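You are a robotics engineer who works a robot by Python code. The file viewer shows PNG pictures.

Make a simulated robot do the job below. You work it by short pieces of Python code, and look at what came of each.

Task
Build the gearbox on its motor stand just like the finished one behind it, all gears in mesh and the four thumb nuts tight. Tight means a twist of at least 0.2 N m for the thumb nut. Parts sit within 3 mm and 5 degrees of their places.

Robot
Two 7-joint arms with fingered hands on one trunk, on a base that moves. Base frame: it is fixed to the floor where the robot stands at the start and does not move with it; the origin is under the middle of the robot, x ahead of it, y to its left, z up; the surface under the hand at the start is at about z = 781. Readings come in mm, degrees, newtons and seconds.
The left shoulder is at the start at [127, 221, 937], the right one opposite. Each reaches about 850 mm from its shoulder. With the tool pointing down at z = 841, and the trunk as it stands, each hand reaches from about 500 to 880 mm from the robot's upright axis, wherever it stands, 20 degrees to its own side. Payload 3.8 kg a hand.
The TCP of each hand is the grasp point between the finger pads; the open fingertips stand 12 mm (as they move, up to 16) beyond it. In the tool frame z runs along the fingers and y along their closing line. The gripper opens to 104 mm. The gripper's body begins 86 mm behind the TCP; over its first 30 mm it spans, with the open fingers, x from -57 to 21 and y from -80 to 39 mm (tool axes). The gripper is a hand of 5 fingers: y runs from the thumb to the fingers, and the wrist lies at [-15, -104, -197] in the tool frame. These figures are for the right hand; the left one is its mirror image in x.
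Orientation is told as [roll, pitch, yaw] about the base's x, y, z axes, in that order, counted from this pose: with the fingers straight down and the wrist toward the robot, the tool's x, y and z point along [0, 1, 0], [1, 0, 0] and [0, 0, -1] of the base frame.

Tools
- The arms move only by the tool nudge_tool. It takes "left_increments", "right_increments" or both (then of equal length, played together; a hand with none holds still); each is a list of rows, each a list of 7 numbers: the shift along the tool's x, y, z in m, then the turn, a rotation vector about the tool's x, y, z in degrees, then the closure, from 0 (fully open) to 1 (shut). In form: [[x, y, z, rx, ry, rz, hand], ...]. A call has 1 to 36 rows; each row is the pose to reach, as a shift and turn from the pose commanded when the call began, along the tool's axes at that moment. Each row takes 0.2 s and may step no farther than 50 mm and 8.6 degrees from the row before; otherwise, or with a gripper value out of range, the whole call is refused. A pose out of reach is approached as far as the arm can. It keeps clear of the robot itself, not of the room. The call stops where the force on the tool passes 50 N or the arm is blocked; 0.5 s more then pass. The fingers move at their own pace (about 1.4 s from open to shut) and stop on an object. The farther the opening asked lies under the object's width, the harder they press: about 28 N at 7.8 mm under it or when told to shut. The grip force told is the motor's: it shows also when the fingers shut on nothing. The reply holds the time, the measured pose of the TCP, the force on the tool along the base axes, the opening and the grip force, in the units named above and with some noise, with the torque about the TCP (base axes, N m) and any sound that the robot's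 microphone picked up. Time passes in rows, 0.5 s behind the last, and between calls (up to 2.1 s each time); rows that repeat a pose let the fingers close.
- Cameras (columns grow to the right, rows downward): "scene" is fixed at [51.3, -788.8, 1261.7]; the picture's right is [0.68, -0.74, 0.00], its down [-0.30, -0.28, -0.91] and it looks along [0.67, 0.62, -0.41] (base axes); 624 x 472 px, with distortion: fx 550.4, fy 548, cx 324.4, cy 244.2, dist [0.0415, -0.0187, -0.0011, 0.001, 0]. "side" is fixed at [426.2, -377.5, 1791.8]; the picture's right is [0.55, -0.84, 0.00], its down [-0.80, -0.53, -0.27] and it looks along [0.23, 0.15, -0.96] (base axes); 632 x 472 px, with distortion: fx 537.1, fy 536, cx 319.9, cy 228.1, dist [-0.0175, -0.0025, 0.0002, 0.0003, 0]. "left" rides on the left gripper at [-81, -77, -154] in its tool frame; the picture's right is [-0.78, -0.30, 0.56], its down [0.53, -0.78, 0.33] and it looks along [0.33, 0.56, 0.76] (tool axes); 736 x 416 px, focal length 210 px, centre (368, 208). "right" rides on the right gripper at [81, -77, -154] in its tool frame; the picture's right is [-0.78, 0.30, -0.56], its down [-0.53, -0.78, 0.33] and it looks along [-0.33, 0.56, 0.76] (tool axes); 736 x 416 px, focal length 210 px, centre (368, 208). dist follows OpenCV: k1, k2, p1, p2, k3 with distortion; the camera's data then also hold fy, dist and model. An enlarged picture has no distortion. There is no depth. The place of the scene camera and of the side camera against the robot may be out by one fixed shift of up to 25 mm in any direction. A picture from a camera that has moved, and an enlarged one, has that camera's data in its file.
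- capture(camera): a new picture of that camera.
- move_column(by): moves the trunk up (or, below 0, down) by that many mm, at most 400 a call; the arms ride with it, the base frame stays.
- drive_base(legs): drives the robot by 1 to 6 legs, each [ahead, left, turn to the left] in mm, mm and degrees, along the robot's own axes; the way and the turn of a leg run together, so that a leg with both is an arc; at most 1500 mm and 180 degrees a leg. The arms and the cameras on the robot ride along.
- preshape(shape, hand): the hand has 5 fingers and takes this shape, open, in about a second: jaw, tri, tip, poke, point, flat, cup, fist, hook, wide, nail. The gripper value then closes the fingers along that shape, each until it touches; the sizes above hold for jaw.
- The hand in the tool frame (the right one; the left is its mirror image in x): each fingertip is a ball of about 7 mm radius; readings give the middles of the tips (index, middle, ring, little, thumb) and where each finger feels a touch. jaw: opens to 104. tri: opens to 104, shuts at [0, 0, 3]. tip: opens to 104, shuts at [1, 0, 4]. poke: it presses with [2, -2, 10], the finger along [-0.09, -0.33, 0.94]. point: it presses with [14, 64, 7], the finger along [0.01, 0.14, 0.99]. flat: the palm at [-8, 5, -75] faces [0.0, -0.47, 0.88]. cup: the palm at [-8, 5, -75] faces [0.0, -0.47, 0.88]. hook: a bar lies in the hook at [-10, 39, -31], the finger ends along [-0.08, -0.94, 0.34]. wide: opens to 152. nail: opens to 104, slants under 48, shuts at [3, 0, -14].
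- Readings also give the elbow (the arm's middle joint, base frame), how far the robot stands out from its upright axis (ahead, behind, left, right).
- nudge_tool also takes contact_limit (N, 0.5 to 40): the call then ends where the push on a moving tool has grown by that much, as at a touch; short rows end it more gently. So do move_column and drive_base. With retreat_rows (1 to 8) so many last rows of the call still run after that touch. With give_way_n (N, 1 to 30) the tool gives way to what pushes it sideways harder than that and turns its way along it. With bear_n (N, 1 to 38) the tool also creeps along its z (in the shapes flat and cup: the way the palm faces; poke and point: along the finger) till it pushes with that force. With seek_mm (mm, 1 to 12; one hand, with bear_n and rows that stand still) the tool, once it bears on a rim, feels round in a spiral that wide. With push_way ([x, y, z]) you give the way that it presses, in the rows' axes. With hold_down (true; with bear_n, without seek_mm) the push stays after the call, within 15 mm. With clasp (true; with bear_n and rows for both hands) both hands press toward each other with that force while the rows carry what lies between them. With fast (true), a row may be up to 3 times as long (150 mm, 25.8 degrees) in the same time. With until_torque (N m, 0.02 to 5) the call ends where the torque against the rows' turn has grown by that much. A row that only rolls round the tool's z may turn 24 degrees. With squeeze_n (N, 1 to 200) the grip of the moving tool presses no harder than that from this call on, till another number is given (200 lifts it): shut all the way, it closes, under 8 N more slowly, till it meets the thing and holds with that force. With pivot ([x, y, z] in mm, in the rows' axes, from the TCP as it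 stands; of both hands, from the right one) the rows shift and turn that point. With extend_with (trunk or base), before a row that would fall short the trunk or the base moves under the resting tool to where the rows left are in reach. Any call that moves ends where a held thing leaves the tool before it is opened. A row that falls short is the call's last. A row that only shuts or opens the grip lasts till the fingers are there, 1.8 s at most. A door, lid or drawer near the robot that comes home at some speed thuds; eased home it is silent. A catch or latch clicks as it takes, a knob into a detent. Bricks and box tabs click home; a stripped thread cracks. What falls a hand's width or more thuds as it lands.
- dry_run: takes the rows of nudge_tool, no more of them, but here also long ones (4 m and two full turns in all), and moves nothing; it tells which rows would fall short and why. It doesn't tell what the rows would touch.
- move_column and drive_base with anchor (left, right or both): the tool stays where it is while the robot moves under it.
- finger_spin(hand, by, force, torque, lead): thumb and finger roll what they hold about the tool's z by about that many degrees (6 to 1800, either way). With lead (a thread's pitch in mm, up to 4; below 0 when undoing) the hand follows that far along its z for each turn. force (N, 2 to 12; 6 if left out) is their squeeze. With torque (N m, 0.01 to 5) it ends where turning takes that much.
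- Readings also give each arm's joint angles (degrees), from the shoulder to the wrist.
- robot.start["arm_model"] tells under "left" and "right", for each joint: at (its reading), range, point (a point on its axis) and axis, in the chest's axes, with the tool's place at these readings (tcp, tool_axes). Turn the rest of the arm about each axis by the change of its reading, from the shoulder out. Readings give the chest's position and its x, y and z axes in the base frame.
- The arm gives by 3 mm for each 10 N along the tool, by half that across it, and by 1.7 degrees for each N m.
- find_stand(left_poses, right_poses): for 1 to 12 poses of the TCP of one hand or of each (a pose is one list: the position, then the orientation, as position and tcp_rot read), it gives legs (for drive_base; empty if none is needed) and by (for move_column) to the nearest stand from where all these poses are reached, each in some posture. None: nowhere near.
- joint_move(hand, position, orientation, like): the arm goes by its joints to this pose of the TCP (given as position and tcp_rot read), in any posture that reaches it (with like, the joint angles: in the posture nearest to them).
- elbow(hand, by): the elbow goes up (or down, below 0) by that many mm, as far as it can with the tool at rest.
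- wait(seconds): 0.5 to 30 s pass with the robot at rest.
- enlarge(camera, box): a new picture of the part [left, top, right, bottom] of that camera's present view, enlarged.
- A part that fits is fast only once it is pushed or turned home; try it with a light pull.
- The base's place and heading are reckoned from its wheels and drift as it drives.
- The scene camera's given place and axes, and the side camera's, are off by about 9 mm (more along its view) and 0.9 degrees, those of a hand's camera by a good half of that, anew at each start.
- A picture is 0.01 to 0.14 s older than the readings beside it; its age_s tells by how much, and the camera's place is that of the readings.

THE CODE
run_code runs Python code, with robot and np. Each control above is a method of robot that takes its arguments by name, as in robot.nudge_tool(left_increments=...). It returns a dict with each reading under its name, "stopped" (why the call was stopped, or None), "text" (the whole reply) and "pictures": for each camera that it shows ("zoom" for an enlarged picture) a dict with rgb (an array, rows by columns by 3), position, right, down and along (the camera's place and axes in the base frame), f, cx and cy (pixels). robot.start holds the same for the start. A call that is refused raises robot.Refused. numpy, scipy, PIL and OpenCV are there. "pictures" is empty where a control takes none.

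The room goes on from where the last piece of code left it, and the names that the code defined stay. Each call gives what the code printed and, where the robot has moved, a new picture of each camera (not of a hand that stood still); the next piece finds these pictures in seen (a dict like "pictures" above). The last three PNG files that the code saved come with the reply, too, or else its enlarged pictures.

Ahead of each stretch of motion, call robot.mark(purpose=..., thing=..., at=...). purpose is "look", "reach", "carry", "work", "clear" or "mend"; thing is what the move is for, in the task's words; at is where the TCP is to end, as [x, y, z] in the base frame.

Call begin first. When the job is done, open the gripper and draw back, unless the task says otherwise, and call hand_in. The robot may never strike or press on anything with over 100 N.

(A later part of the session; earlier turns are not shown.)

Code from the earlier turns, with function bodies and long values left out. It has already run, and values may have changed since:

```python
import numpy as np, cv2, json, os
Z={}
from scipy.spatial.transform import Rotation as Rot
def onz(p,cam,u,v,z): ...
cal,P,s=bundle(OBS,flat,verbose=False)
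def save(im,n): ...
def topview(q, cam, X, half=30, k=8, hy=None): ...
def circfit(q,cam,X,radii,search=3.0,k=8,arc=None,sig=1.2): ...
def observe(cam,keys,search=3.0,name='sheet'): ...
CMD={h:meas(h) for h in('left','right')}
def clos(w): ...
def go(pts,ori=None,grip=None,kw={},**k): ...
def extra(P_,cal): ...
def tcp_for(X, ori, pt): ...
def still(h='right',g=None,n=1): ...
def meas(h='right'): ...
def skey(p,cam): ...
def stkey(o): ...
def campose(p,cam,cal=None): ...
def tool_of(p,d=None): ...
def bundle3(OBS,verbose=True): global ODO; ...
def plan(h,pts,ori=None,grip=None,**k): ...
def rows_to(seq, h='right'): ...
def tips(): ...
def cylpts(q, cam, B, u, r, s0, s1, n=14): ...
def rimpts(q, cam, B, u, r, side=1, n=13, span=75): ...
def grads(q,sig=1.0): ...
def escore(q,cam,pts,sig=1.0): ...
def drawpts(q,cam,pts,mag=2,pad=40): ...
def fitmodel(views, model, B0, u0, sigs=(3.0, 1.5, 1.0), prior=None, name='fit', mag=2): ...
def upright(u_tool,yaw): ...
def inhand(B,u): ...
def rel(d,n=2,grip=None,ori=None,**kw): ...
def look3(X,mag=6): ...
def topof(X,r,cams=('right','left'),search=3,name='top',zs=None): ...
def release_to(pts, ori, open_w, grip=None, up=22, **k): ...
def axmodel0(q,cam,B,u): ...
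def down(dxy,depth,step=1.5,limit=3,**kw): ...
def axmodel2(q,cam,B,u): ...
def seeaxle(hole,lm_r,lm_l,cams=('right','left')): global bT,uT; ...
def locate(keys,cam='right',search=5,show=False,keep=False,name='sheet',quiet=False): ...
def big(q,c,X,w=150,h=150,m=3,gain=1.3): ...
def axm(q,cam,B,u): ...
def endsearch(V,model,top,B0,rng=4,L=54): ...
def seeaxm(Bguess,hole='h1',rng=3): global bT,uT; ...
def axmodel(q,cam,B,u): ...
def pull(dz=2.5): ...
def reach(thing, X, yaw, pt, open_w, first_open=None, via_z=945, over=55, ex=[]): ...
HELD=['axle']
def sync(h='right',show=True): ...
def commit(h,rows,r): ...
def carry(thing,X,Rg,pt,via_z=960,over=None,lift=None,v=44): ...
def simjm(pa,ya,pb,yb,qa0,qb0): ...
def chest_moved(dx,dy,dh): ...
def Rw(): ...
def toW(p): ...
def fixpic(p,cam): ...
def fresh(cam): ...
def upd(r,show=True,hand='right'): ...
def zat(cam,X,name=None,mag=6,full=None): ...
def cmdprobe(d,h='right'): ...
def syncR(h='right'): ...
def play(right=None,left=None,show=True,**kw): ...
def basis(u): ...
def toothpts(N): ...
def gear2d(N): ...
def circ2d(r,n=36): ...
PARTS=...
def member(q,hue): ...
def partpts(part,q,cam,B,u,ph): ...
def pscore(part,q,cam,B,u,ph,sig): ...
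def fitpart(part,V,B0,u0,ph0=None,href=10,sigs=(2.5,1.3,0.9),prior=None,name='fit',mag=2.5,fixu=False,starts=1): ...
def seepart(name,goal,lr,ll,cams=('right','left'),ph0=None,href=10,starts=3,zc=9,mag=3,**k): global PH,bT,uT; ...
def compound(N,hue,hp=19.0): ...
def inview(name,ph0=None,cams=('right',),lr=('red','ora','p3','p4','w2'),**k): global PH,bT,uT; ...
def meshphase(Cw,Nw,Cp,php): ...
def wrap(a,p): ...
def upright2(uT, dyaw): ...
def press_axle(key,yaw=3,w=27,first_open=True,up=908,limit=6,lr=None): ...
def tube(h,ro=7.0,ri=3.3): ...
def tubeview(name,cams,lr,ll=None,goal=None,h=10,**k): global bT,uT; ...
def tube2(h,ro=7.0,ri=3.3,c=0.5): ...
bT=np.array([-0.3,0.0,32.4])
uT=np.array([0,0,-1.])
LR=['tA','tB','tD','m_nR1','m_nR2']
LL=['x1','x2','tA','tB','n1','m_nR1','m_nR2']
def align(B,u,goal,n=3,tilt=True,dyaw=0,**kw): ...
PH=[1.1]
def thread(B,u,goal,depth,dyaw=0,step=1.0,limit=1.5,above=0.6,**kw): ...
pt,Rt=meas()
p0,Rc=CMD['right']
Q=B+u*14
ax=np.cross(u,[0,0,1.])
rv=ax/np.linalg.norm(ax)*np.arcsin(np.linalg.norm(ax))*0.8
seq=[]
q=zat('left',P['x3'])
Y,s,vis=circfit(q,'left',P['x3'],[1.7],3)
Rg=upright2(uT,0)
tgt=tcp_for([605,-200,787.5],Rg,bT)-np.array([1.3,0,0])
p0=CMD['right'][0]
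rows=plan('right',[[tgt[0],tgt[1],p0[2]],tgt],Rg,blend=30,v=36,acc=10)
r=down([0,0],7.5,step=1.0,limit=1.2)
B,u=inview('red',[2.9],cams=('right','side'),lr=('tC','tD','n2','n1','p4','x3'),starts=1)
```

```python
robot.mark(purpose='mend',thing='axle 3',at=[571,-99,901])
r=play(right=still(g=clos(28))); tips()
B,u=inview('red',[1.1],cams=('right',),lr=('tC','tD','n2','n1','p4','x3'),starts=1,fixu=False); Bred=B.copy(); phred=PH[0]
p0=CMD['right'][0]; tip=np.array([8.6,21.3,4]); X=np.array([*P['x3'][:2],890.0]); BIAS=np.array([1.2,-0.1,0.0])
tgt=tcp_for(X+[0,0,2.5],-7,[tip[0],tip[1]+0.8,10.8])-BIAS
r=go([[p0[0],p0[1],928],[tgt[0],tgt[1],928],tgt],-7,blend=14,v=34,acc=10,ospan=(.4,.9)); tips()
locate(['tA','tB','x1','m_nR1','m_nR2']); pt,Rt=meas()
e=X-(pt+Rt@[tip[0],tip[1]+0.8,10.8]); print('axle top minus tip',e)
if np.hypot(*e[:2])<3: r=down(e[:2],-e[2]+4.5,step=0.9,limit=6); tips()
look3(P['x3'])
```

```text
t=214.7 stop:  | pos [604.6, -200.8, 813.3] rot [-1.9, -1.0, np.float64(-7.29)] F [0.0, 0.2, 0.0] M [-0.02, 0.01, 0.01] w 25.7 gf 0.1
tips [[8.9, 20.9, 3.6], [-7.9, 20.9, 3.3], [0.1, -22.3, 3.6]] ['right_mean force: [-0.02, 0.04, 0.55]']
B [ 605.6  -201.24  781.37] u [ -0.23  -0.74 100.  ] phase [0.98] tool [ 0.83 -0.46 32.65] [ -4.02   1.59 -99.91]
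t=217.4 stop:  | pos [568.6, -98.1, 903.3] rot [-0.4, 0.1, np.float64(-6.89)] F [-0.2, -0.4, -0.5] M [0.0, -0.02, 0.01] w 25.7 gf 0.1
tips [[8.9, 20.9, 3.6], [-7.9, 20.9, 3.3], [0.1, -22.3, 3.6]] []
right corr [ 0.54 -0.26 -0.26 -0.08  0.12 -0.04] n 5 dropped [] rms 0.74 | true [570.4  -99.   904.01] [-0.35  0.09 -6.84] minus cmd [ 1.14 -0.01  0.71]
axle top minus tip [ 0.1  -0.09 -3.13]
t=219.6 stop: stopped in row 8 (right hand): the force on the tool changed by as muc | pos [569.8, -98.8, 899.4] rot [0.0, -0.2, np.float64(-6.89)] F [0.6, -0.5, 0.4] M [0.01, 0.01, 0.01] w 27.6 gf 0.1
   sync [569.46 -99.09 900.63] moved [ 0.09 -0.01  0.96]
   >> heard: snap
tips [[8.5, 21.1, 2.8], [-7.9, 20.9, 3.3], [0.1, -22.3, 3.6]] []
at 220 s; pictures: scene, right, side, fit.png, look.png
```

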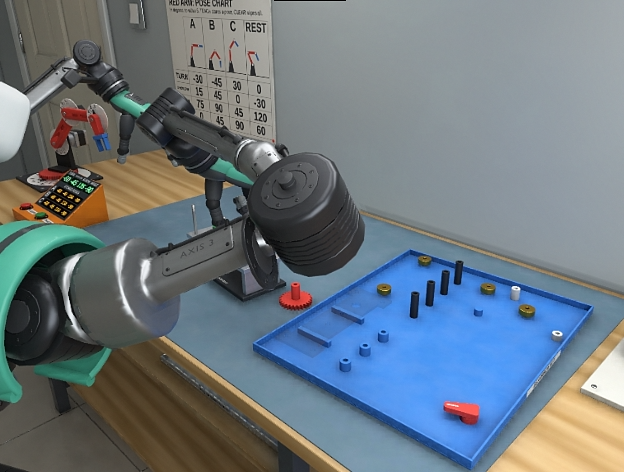

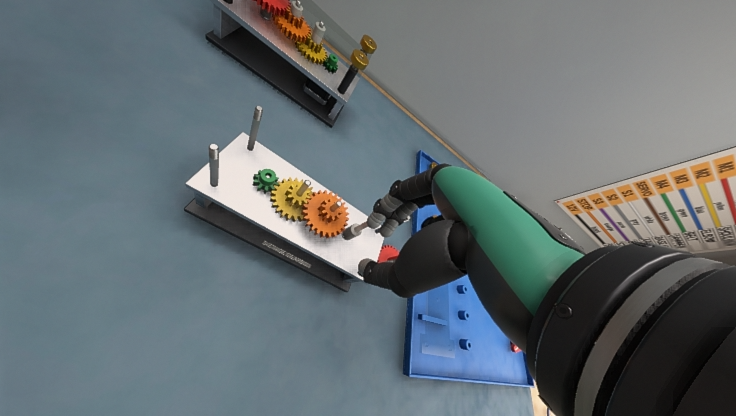

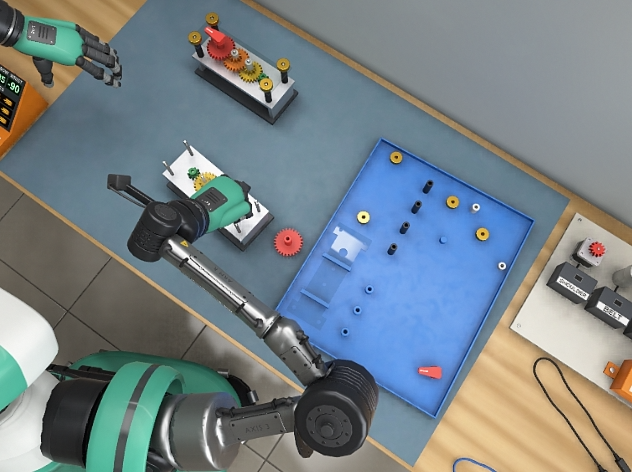

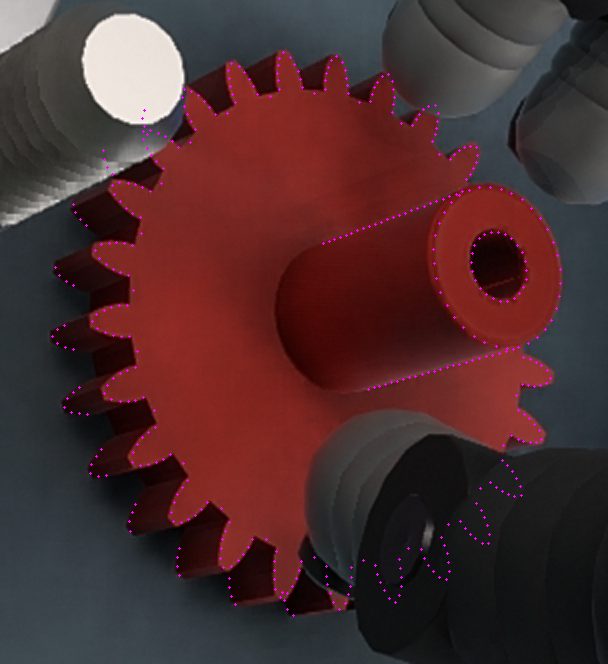

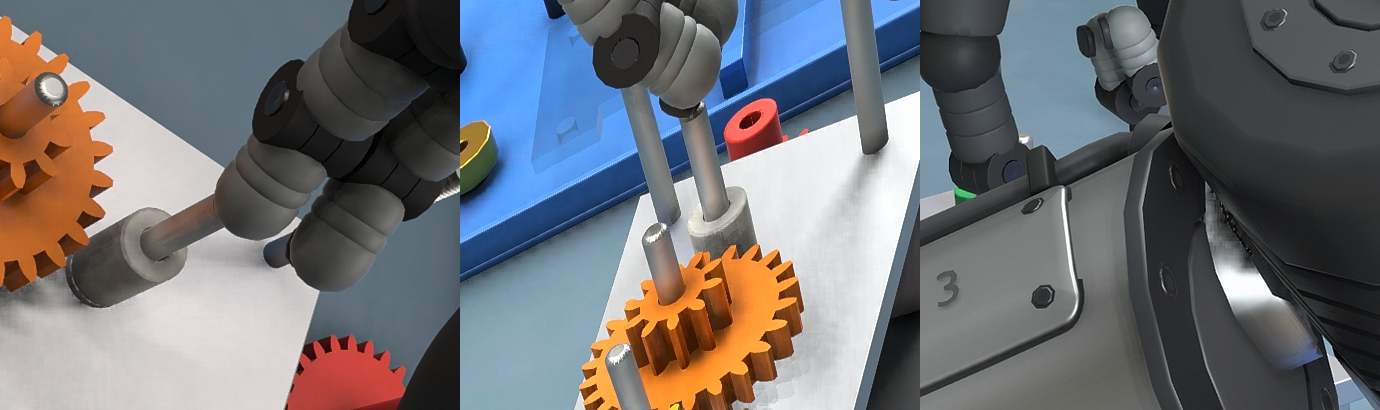

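```python
fresh('side'); P['red']=np.array([605.5,-201.0,816.0]); o,ims,lab=observe('side',['red'],3); print(lab)
Y=onz(Z[o[0][0]],'side',*o[0][3],816.0); P['red']=Y; print(Y)
BIAS=np.array([0.8,-0.3,-0.2])
p0=CMD['right'][0]; tgt=tcp_for([*Y[:2],813.6],-5,[-0.2,-0.3,0])-BIAS
robot.mark(purpose='reach',thing='red gear',at=tgt.tolist()); HELD[0]='red gear'
r=go([[p0[0],p0[1],928],[tgt[0],tgt[1],928],tgt],-5,clos(27),blend=14,v=34,acc=10); tips()
locate(['red','tC','tD','n2','n1','p4','x3']); pt,Rt=meas(); e=Rt.T@(P['red']-pt); print('in tool',e)
if np.hypot(e[0]+.2,e[1]+.3)<1.2:
    r=play(right=still(g=1.0),squeeze_n=4); tips()
    robot.mark(purpose='carry',thing='red gear',at=[593,-93,925])
    r=go([CMD['right'][0]+[0,0,16]],v=9,acc=5); tips()
    bT=np.array([0,-0.8,32.]); uT=np.array([0,0,-1.])
    B,u=inview('red',None,cams=('right',),lr=('tC','tD','n2','n1','p4','x3'),starts=2)
```

```text
['si red -0.3 1.0']
[ 605.18 -200.01  816.  ]
t=222.2 stop:  | pos [604.7, -198.6, 814.1] rot [0.3, 0.0, np.float64(-4.99)] F [0.5, 0.1, -0.8] M [-0.03, 0.01, -0.01] w 25.4 gf 0.1
tips [[8.7, 20.6, 4.1], [-7.9, 20.9, 3.3], [0.1, -21.1, 3.3]] []
right corr [ 0.54 -0.04  0.04 -0.01  0.03  0.03] n 3 dropped ['red', 'n2', 'p4', 'x3'] rms 0.34 | true [ 605.48 -199.72  814.11] [ 0.22  0.01 -5.18] minus cmd [ 0.79 -0.18  0.31]
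in tool [-0.31 -0.27 -1.89]
t=223.6 stop:  | pos [604.5, -198.5, 814.5] rot [0.3, 0.0, np.float64(-4.99)] F [0.0, 0.6, 0.6] M [0.02, -0.02, -0.01] w 4.1 gf 2.8
tips [[9.1, 9.1, 3.1], [-9.0, 10.2, 4.9], [0.3, -12.0, 2.8]] ['right_mean force: [-0.1, 0.09, 0.01]', 'right_touch: [[5.3, 4.6, 4.2], [-5.2, 6.8, 5.2], -, -, [-0.6, -5.8, 3.3]]']
t=224.9 stop:  | pos [604.9, -198.9, 830.1] rot [0.3, 0.0, np.float64(-4.99)] F [0.5, 0.5, -0.6] M [0.0, -0.01, -0.01] w 4.2 gf 4.3
tips [[7.7, 9.2, 4.4], [-7.9, 10.0, 5.3], [0.3, -12.0, 2.8]] ['right_touch: [[4.7, 4.4, 3.6], [-4.5, 6.8, 4.2], -, -, [-0.1, -6.0, 3.3]]']
scores [np.float64(983.7), np.float64(982.5)]
B [ 605.59 -200.54  797.88] u [ 1.7  -2.81 99.95] phase [13.43] tool [-0.87  0.11 32.02] [ -2.33   1.8  -99.96]
at 225 s; pictures: scene, right, side, fit.png
```

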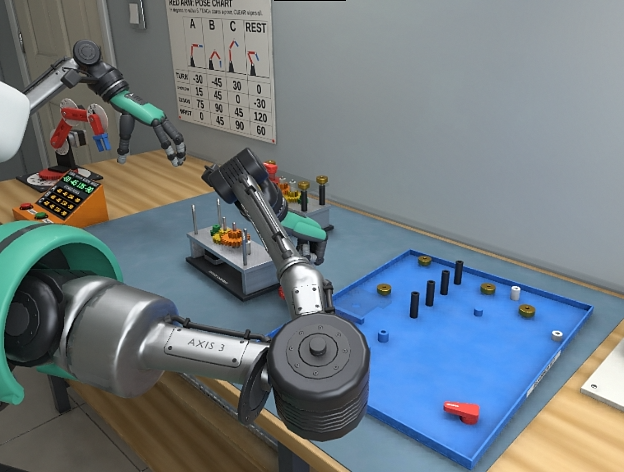

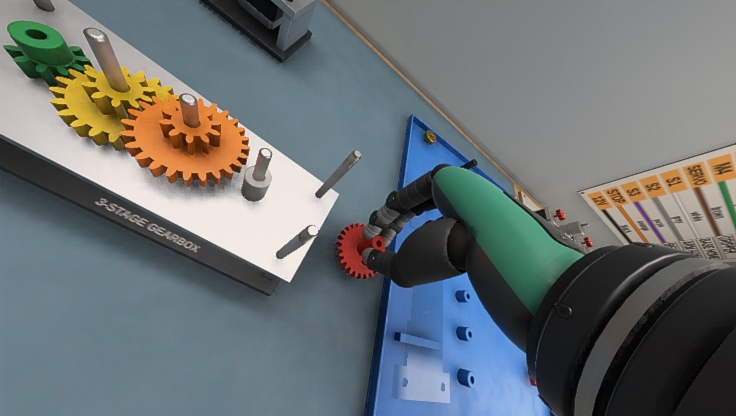

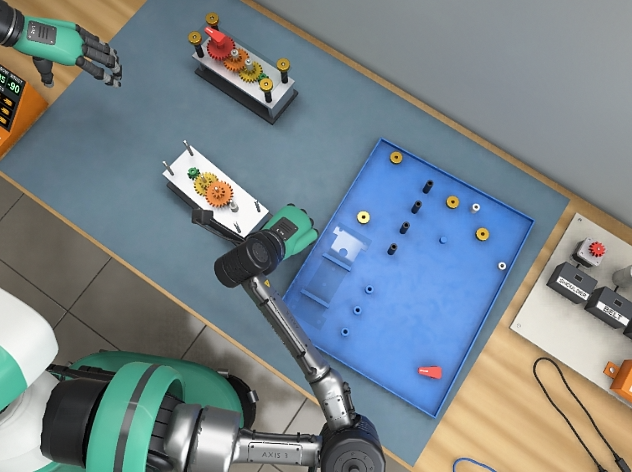

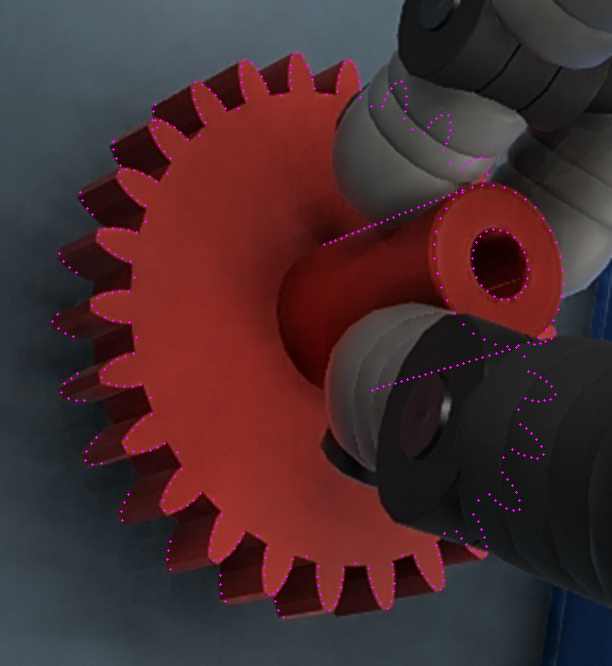

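```python
dy=wrap(1.1-PH[0],360/26); print(dy)
BIAS=np.array([1.3,0.0,0.3]); Rg=upright2(uT,dy); PH=[1.1]
tgt=tcp_for([*P['x3'][:2],890.0+2.2],Rg,bT)-BIAS; p0=CMD['right'][0]
r=go([[p0[0],p0[1],955],[tgt[0],tgt[1],955],tgt],Rg,blend=16,v=30,acc=9,ospan=(.1,.8)); tips()
B,u=seepart('red',P['x3'],LR,LL,ph0=PH,starts=2,mag=2)
```

```text
1.5173449944013413
t=227.8 stop:  | pos [590.8, -91.0, 924.3] rot [-1.5, -0.9, np.float64(-3.49)] F [-0.3, -0.6, -0.8] M [-0.03, 0.02, 0.0] w 4.2 gf 3.3
tips [[7.7, 9.2, 4.4], [-7.9, 10.0, 5.3], [0.3, -12.0, 2.8]] ['right_touch: [[4.4, 4.2, 4.6], [-5.0, 7.7, 4.6], -, -, [0.5, -6.1, 2.9]]']
right corr [-0.17  0.23  0.04  0.01  0.03 -0.07] n 5 dropped [] rms 0.28 | true [591.87 -91.57 923.68] [-1.46 -0.91 -3.52] minus cmd [ 0.31  0.02 -0.2 ]
scores [np.float64(1873.0), np.float64(1871.6)]
bottom minus goal [-1.7   0.53  2.75] u [ 1.31  0.11 99.99] phase [1.17] tool [-0.37 -0.53 30.95] [-0.02  0.03 -1.  ]
at 228 s; pictures: scene, right, side, fit.png
```

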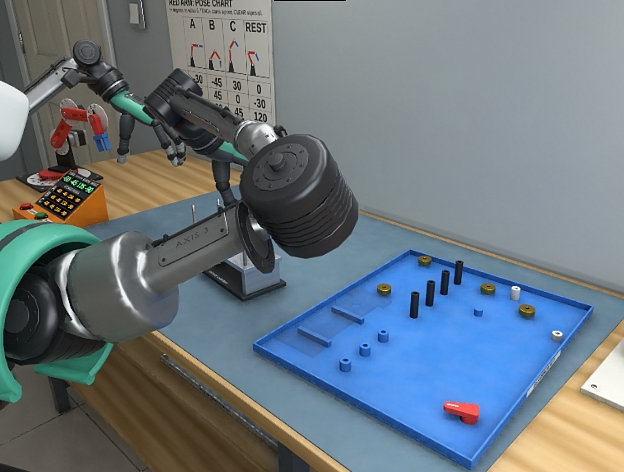

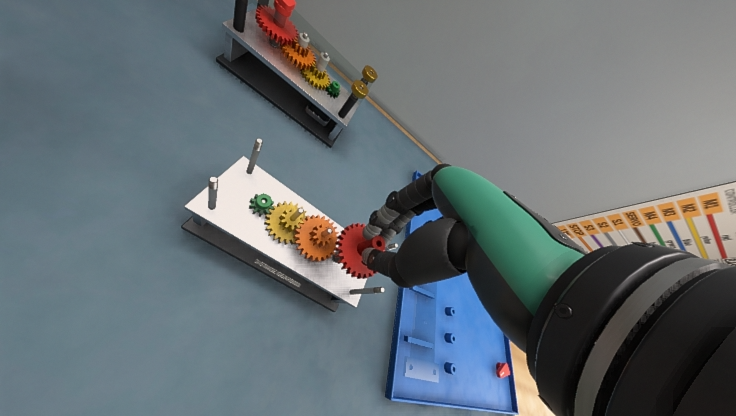

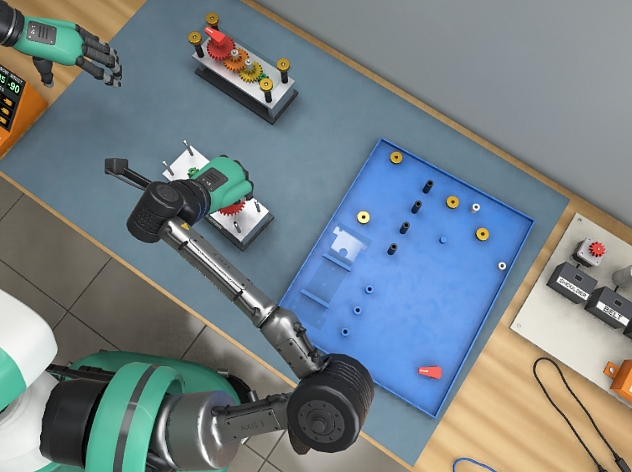

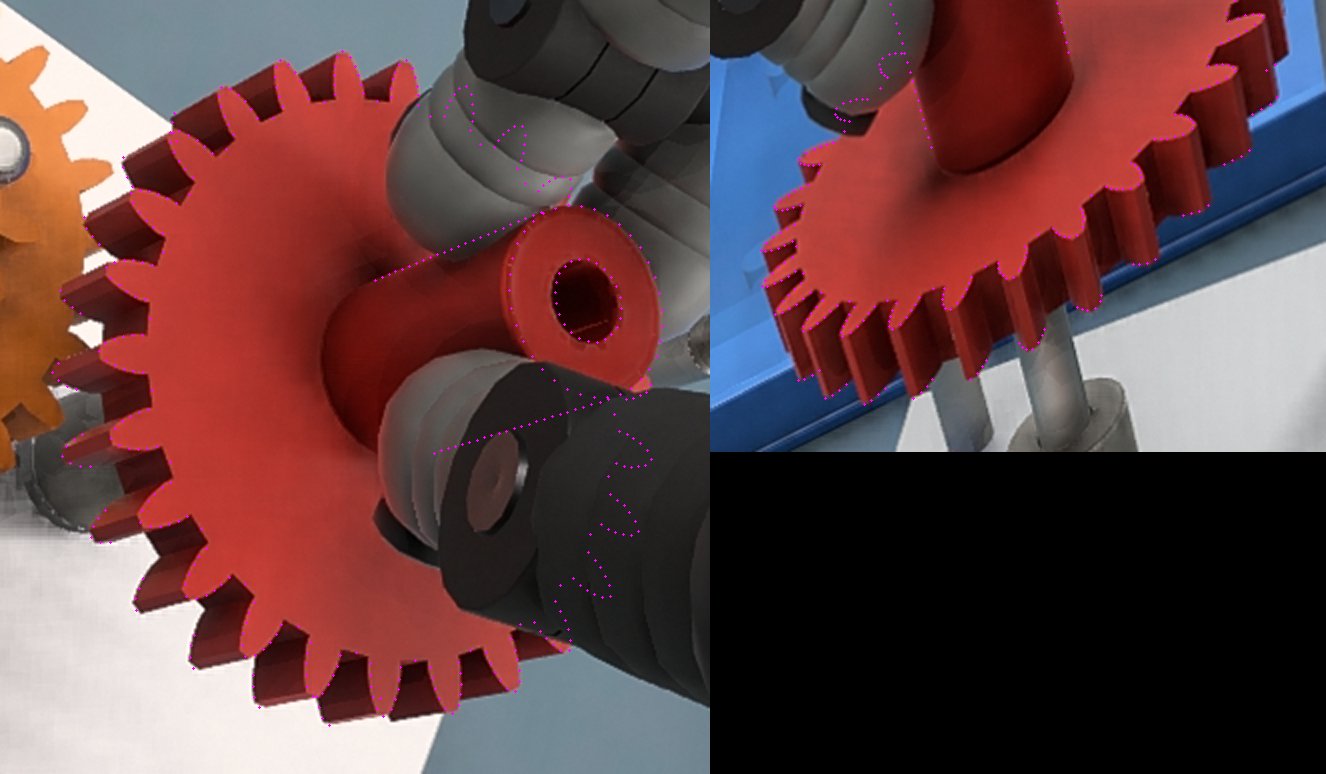

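```python
r=align(B,u,P['x3']+[-0.15,0.05,1.3],n=3); tips()
B,u=seepart('red',P['x3'],LR,LL,ph0=PH,starts=2,mag=2)
V=[(zat(c,P['h2']+[0,0,20]),c) for c in('right','left')]
Bo,uo,pho=fitpart(PARTS['ora'],V,P['h2']+[0,0,10],[0,0,1.],[8.7,25.4],starts=1,mag=2,fixu=True,name='f2'); print('orange',Bo-P['h2'],pho,meshphase(P['h3'],26,P['h2'],pho[1]))
```

```text
t=228.8 stop:  | pos [591.8, -91.3, 922.5] rot [-1.3, -1.7, np.float64(-3.49)] F [-1.3, 0.3, -0.1] M [-0.01, 0.01, -0.01] w 4.9 gf 3.2
tips [[8.8, 7.8, 3.0], [-7.9, 10.0, 5.3], [0.3, -12.0, 2.8]] ['right_touch: [[4.9, 4.3, 4.5], [-4.7, 7.0, 3.9], -, -, [0.6, -5.2, 3.3]]']
right corr [ 0.46 -0.27 -0.53  0.   -0.   -0.04] n 5 dropped [] rms 0.32 | true [592.65 -91.79 922.94] [-1.33 -1.77 -3.55] minus cmd [-0.06  0.31  0.5 ]
scores [np.float64(1894.6), np.float64(1894.6)]
bottom minus goal [-0.18  1.15  2.13] u [-1.32 -3.63 99.93] phase [3.39] tool [ 0.45 -0.31 30.81] [-0.06  0.02 -1.  ]
orange [ 0.16 -0.08 10.29] [np.float64(8.66903997081296), np.float64(25.22593334606232)] 1.0888432331682623
at 229 s; pictures: scene, side, fit.png, f2.png
```

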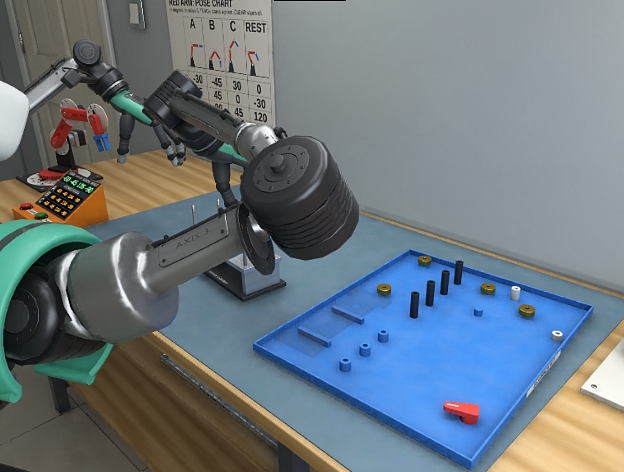

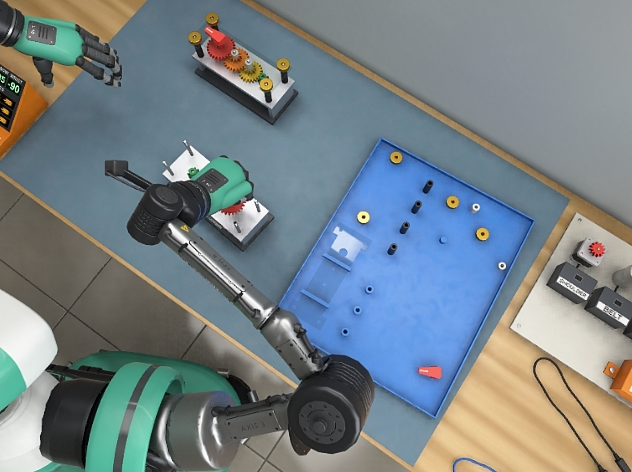

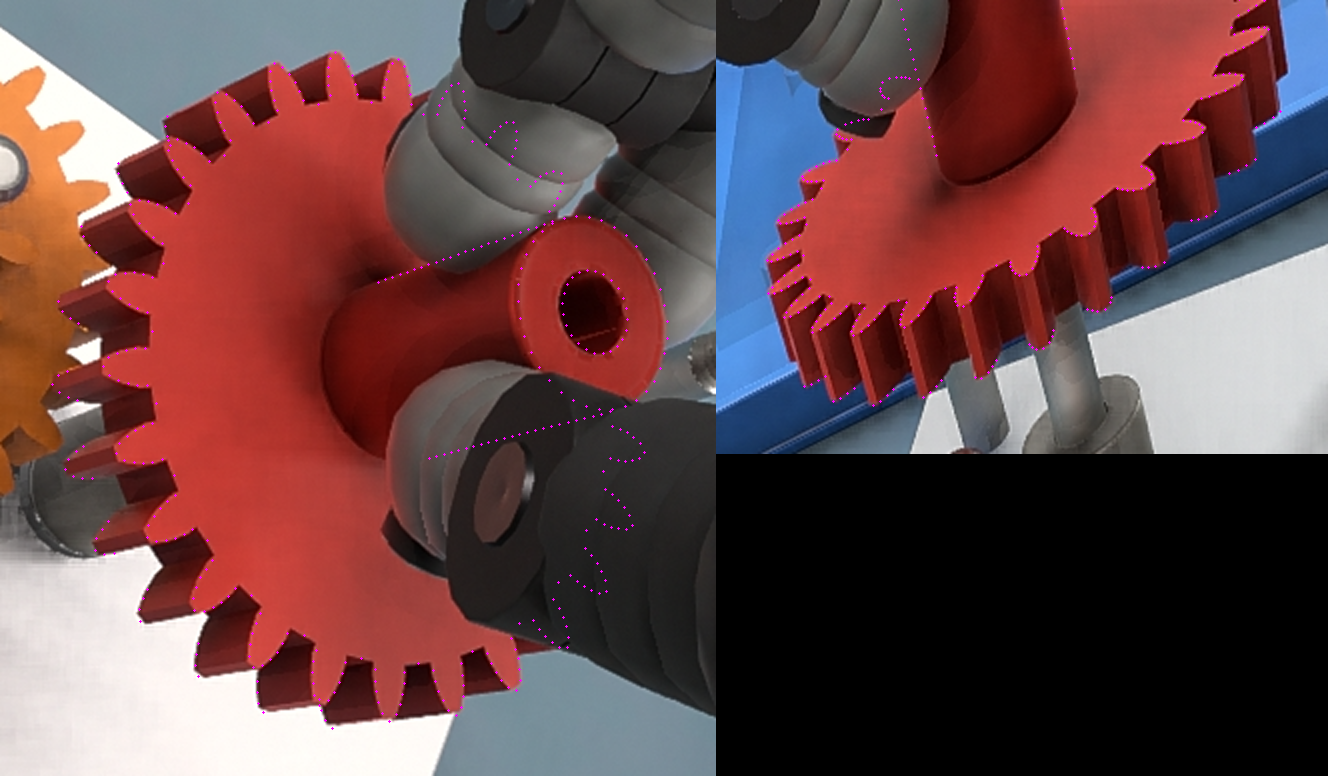

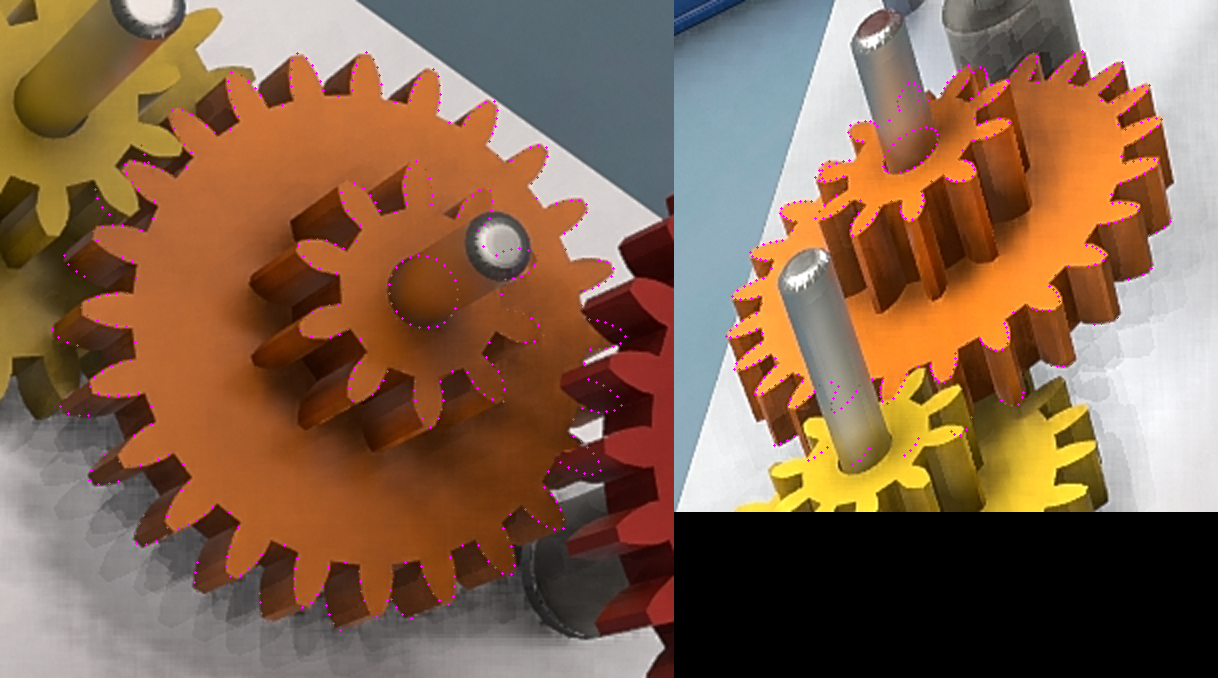

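```python
Bm=B-np.array([0,0.25,0]); um=np.array([-0.007,-0.025,1.]); um/=np.linalg.norm(um)
r=thread(Bm,um,P['x3'],5.2,dyaw=-1.5)
B,u=seepart('red',P['x3'],LR,LL,ph0=[1.5],starts=1,mag=2)
```

```text
t=230.5 stop:  | pos [592.5, -92.3, 915.7] rot [-2.6, -1.2, np.float64(-4.89)] F [0.6, 0.1, 0.1] M [0.06, 0.02, 0.01] w 5.0 gf 4.0
went down 7.3487317722713215 of 7.328647932709782
tips [[8.8, 7.8, 3.0], [-9.2, 11.5, 4.4], [0.3, -12.0, 2.8]] ['right_touch: [[5.3, 4.2, 4.1], [-5.0, 7.0, 4.1], -, -, [0.5, -6.3, 3.2]]']
right corr [ 0.62 -0.34  0.88 -0.05 -0.02 -0.02] n 5 dropped [] rms 0.31 | true [593.81 -92.27 916.46] [-2.68 -1.4  -5.01] minus cmd [ 0.69 -0.05  1.37]
bottom minus goal [ 0.26  0.58 -4.3 ] u [ 1.47 -3.4  99.93] phase [2.82] tool [ 1.03 -0.82 30.73] [-0.08  0.04 -1.  ]
at 231 s; pictures: scene, right, side, fit.png
```

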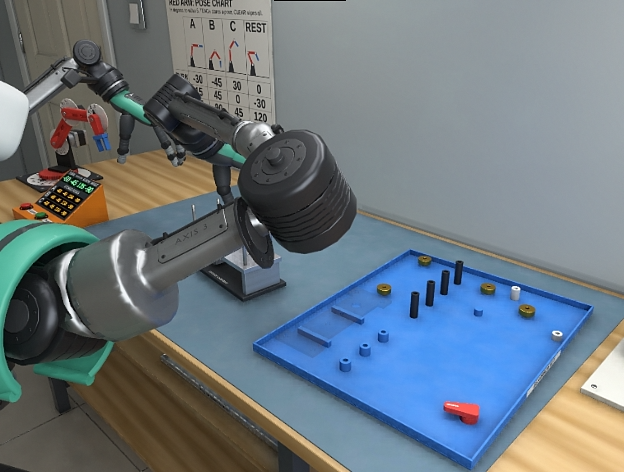

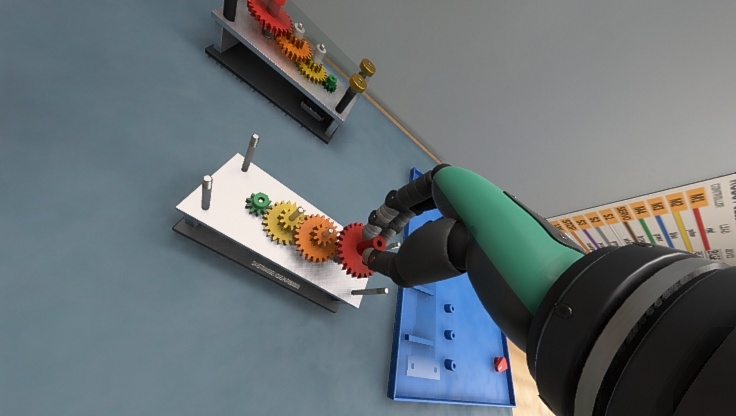

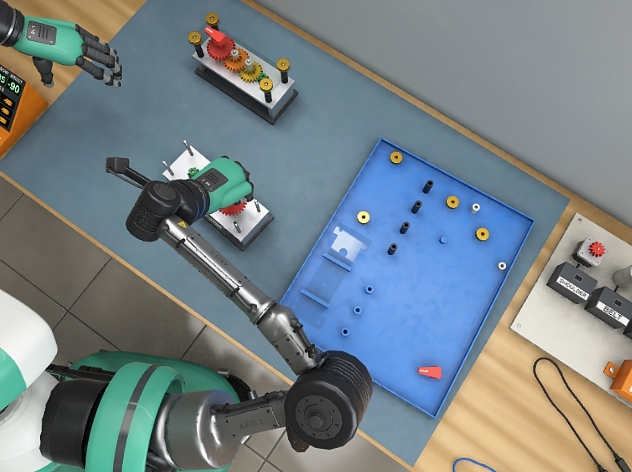

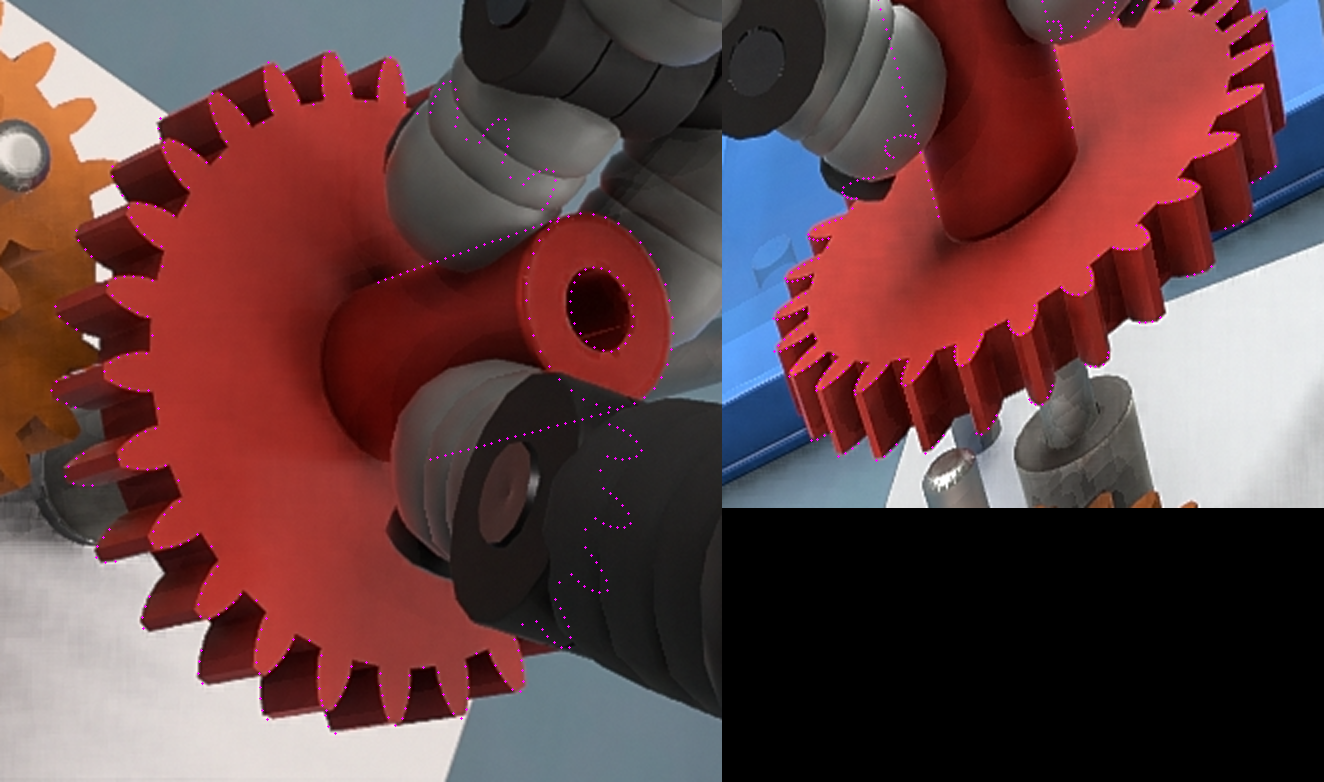

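```python
r=align(B,u*[.5,.5,1],B+[0,-0.1,-1.0],n=2,dyaw=-1.7); tips()
B,u=seepart('red',P['x3'],LR,LL,ph0=[1.5],starts=1,mag=2)
if abs(wrap(PH[0]-1.1,360/26))<1.0:
    robot.mark(purpose='clear',thing='red gear',at=CMD['right'][0].tolist())
    r=play(right=still(g=clos(24))); tips()
    locate(LR,quiet=True); locate(LL,cam='left',search=3,quiet=True)
    V=[(zat(c,P['h3']+[0,0,35]),c) for c in('right','left')]
    for z in(20,29): 
        Br,ur,phr=fitpart(PARTS['red'],V,P['h3']+[0,0,z],[0,0,1.],None,starts=1,mag=2,name='f%d'%z); print(Br-P['h3'],ur*100,phr)
```

```text
t=231.2 stop:  | pos [592.5, -91.1, 914.5] rot [-3.3, -2.0, np.float64(-6.49)] F [-0.8, -0.1, -1.1] M [0.01, 0.01, 0.0] w 5.0 gf 3.7
tips [[8.8, 7.8, 3.0], [-8.3, 9.9, 5.5], [0.3, -12.0, 2.8]] ['right_touch: [[5.5, 4.6, 3.8], [-3.7, 6.6, 4.5], -, -, [0.7, -5.8, 2.7]]']
right corr [ 0.11  0.91 -0.97  0.06  0.05  0.2 ] n 5 dropped [] rms 0.30 | true [593.59 -91.55 914.51] [-3.28 -1.95 -6.46] minus cmd [0.67 0.25 0.43]
bottom minus goal [ 0.18  0.51 -6.13] u [  0.58  -0.41 100.  ] phase [0.9] tool [ 0.57 -0.86 30.64] [-0.06  0.04 -1.  ]
t=232.7 stop:  | pos [592.7, -91.0, 914.8] rot [-3.3, -2.0, np.float64(-6.59)] F [0.3, 0.5, 0.4] M [0.0, 0.03, 0.0] w 24.1 gf 0.0
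tips [[8.0, 19.2, 4.1], [-8.0, 19.6, 3.9], [0.5, -20.0, 3.5]] ['right_mean force: [-0.21, -0.07, -0.2]']
[ 0.05 -0.4  20.02] [  0.02  -0.28 100.  ] [np.float64(0.20952669124326856)]
[ 0.05 -0.4  20.02] [ -0.    -0.27 100.  ] [np.float64(0.20877288381848558)]
at 233 s; pictures: scene, right, side, fit.png, f20.png, f29.png
```

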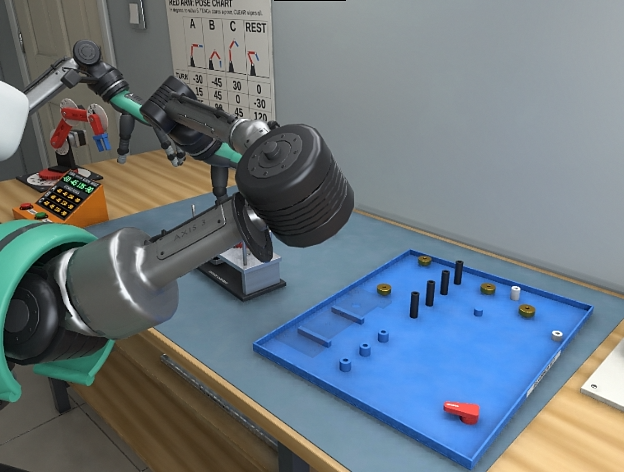

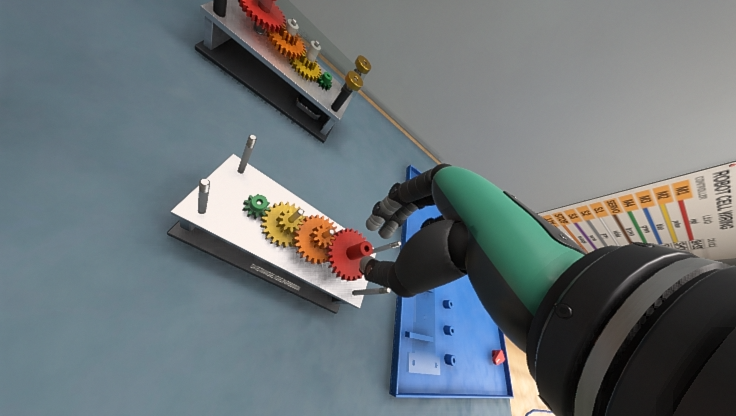

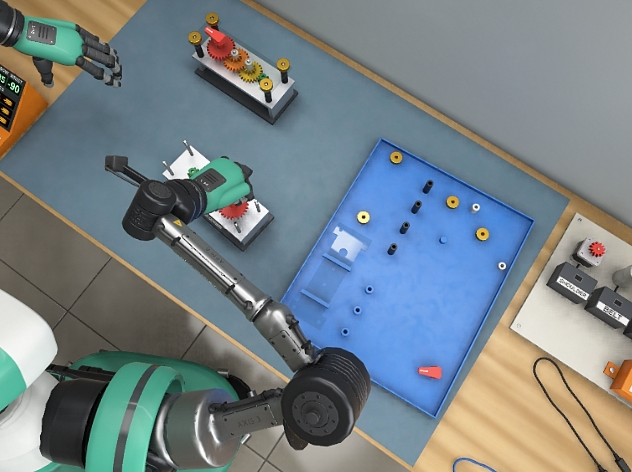

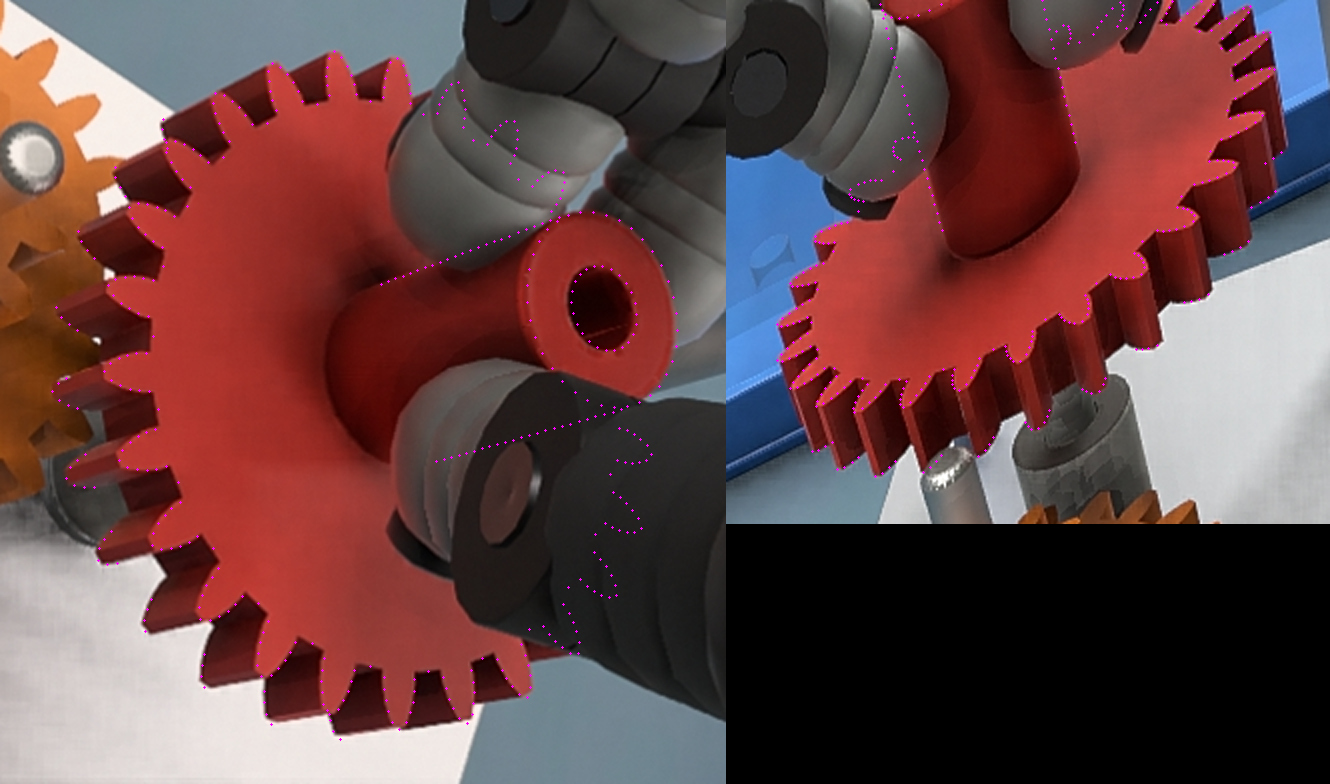

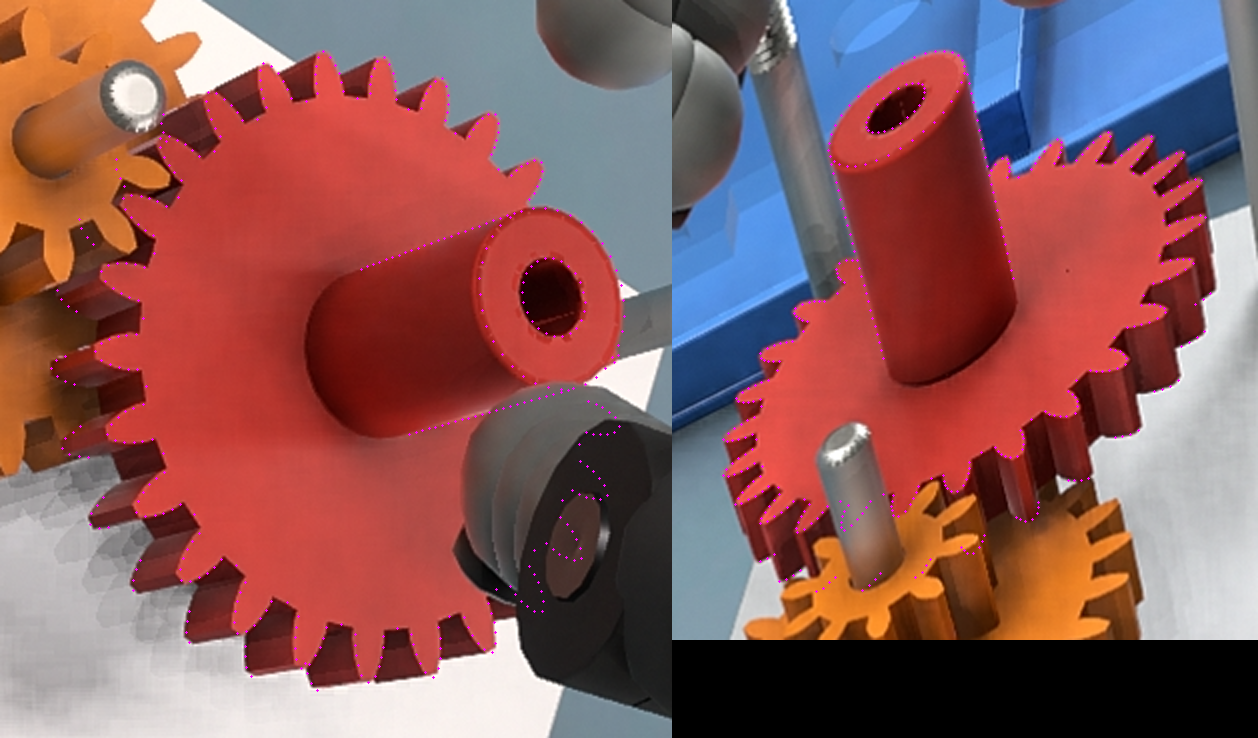

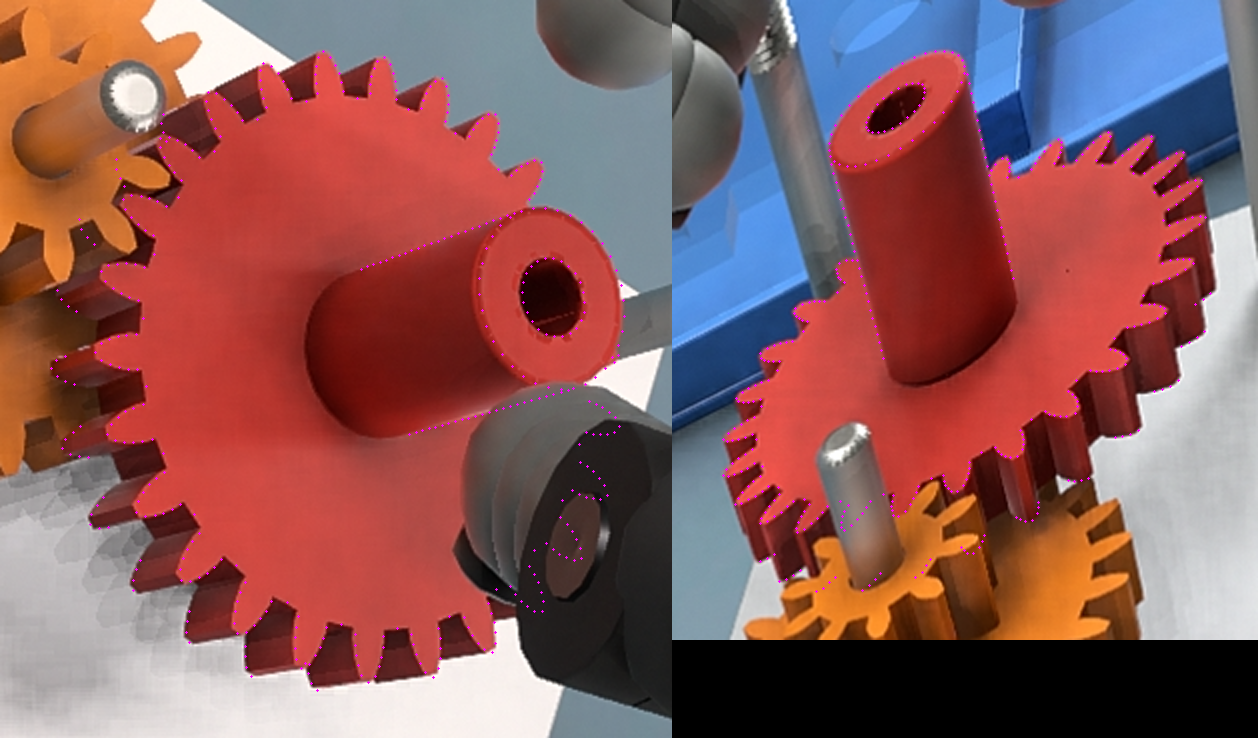

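```python
P['rt']=np.array([593.5,-93.3,899.0]); P.pop('red',None)
BIAS=np.array([1.2,-0.5,-0.5])
r=reach('tall spacer',[*P['w3'][:2],805.0],[0,1.0,-5],np.array([-0.3,-0.3,0]),24,via_z=945,over=50)
if r:
    locate(['w3','n1','n2','n3','n4','p1','p2','p3'],show=True)
    pt,Rt=meas(); print('in tool',Rt.T@(P['w3']-pt), r['right_joint angles'])
```

```text
t=236.5 stop:  | pos [856.6, -462.2, 804.7] rot [-0.1, 1.1, np.float64(-4.99)] F [-0.3, 0.0, -0.4] M [-0.02, -0.01, 0.0] w 24.1 gf 0.0
tips [[8.0, 19.2, 4.1], [-8.0, 19.6, 3.9], [0.5, -20.0, 3.5]] []
elbow [428.4, -432.3, 987.7]
right corr [ 0.63 -1.13  1.74  0.12  0.07 -0.04] n 7 dropped [] rms 0.81 | true [ 856.98 -464.12  805.75] [-0.    1.05 -5.03] minus cmd [ 0.47 -0.82  0.26]
in tool [ 0.08  0.39 -0.18] [-26.4, 106.0, 46.7, 51.9, 98.1, -56.3, 4.9]
at 236 s; pictures: scene, right, side, sheet.png
```

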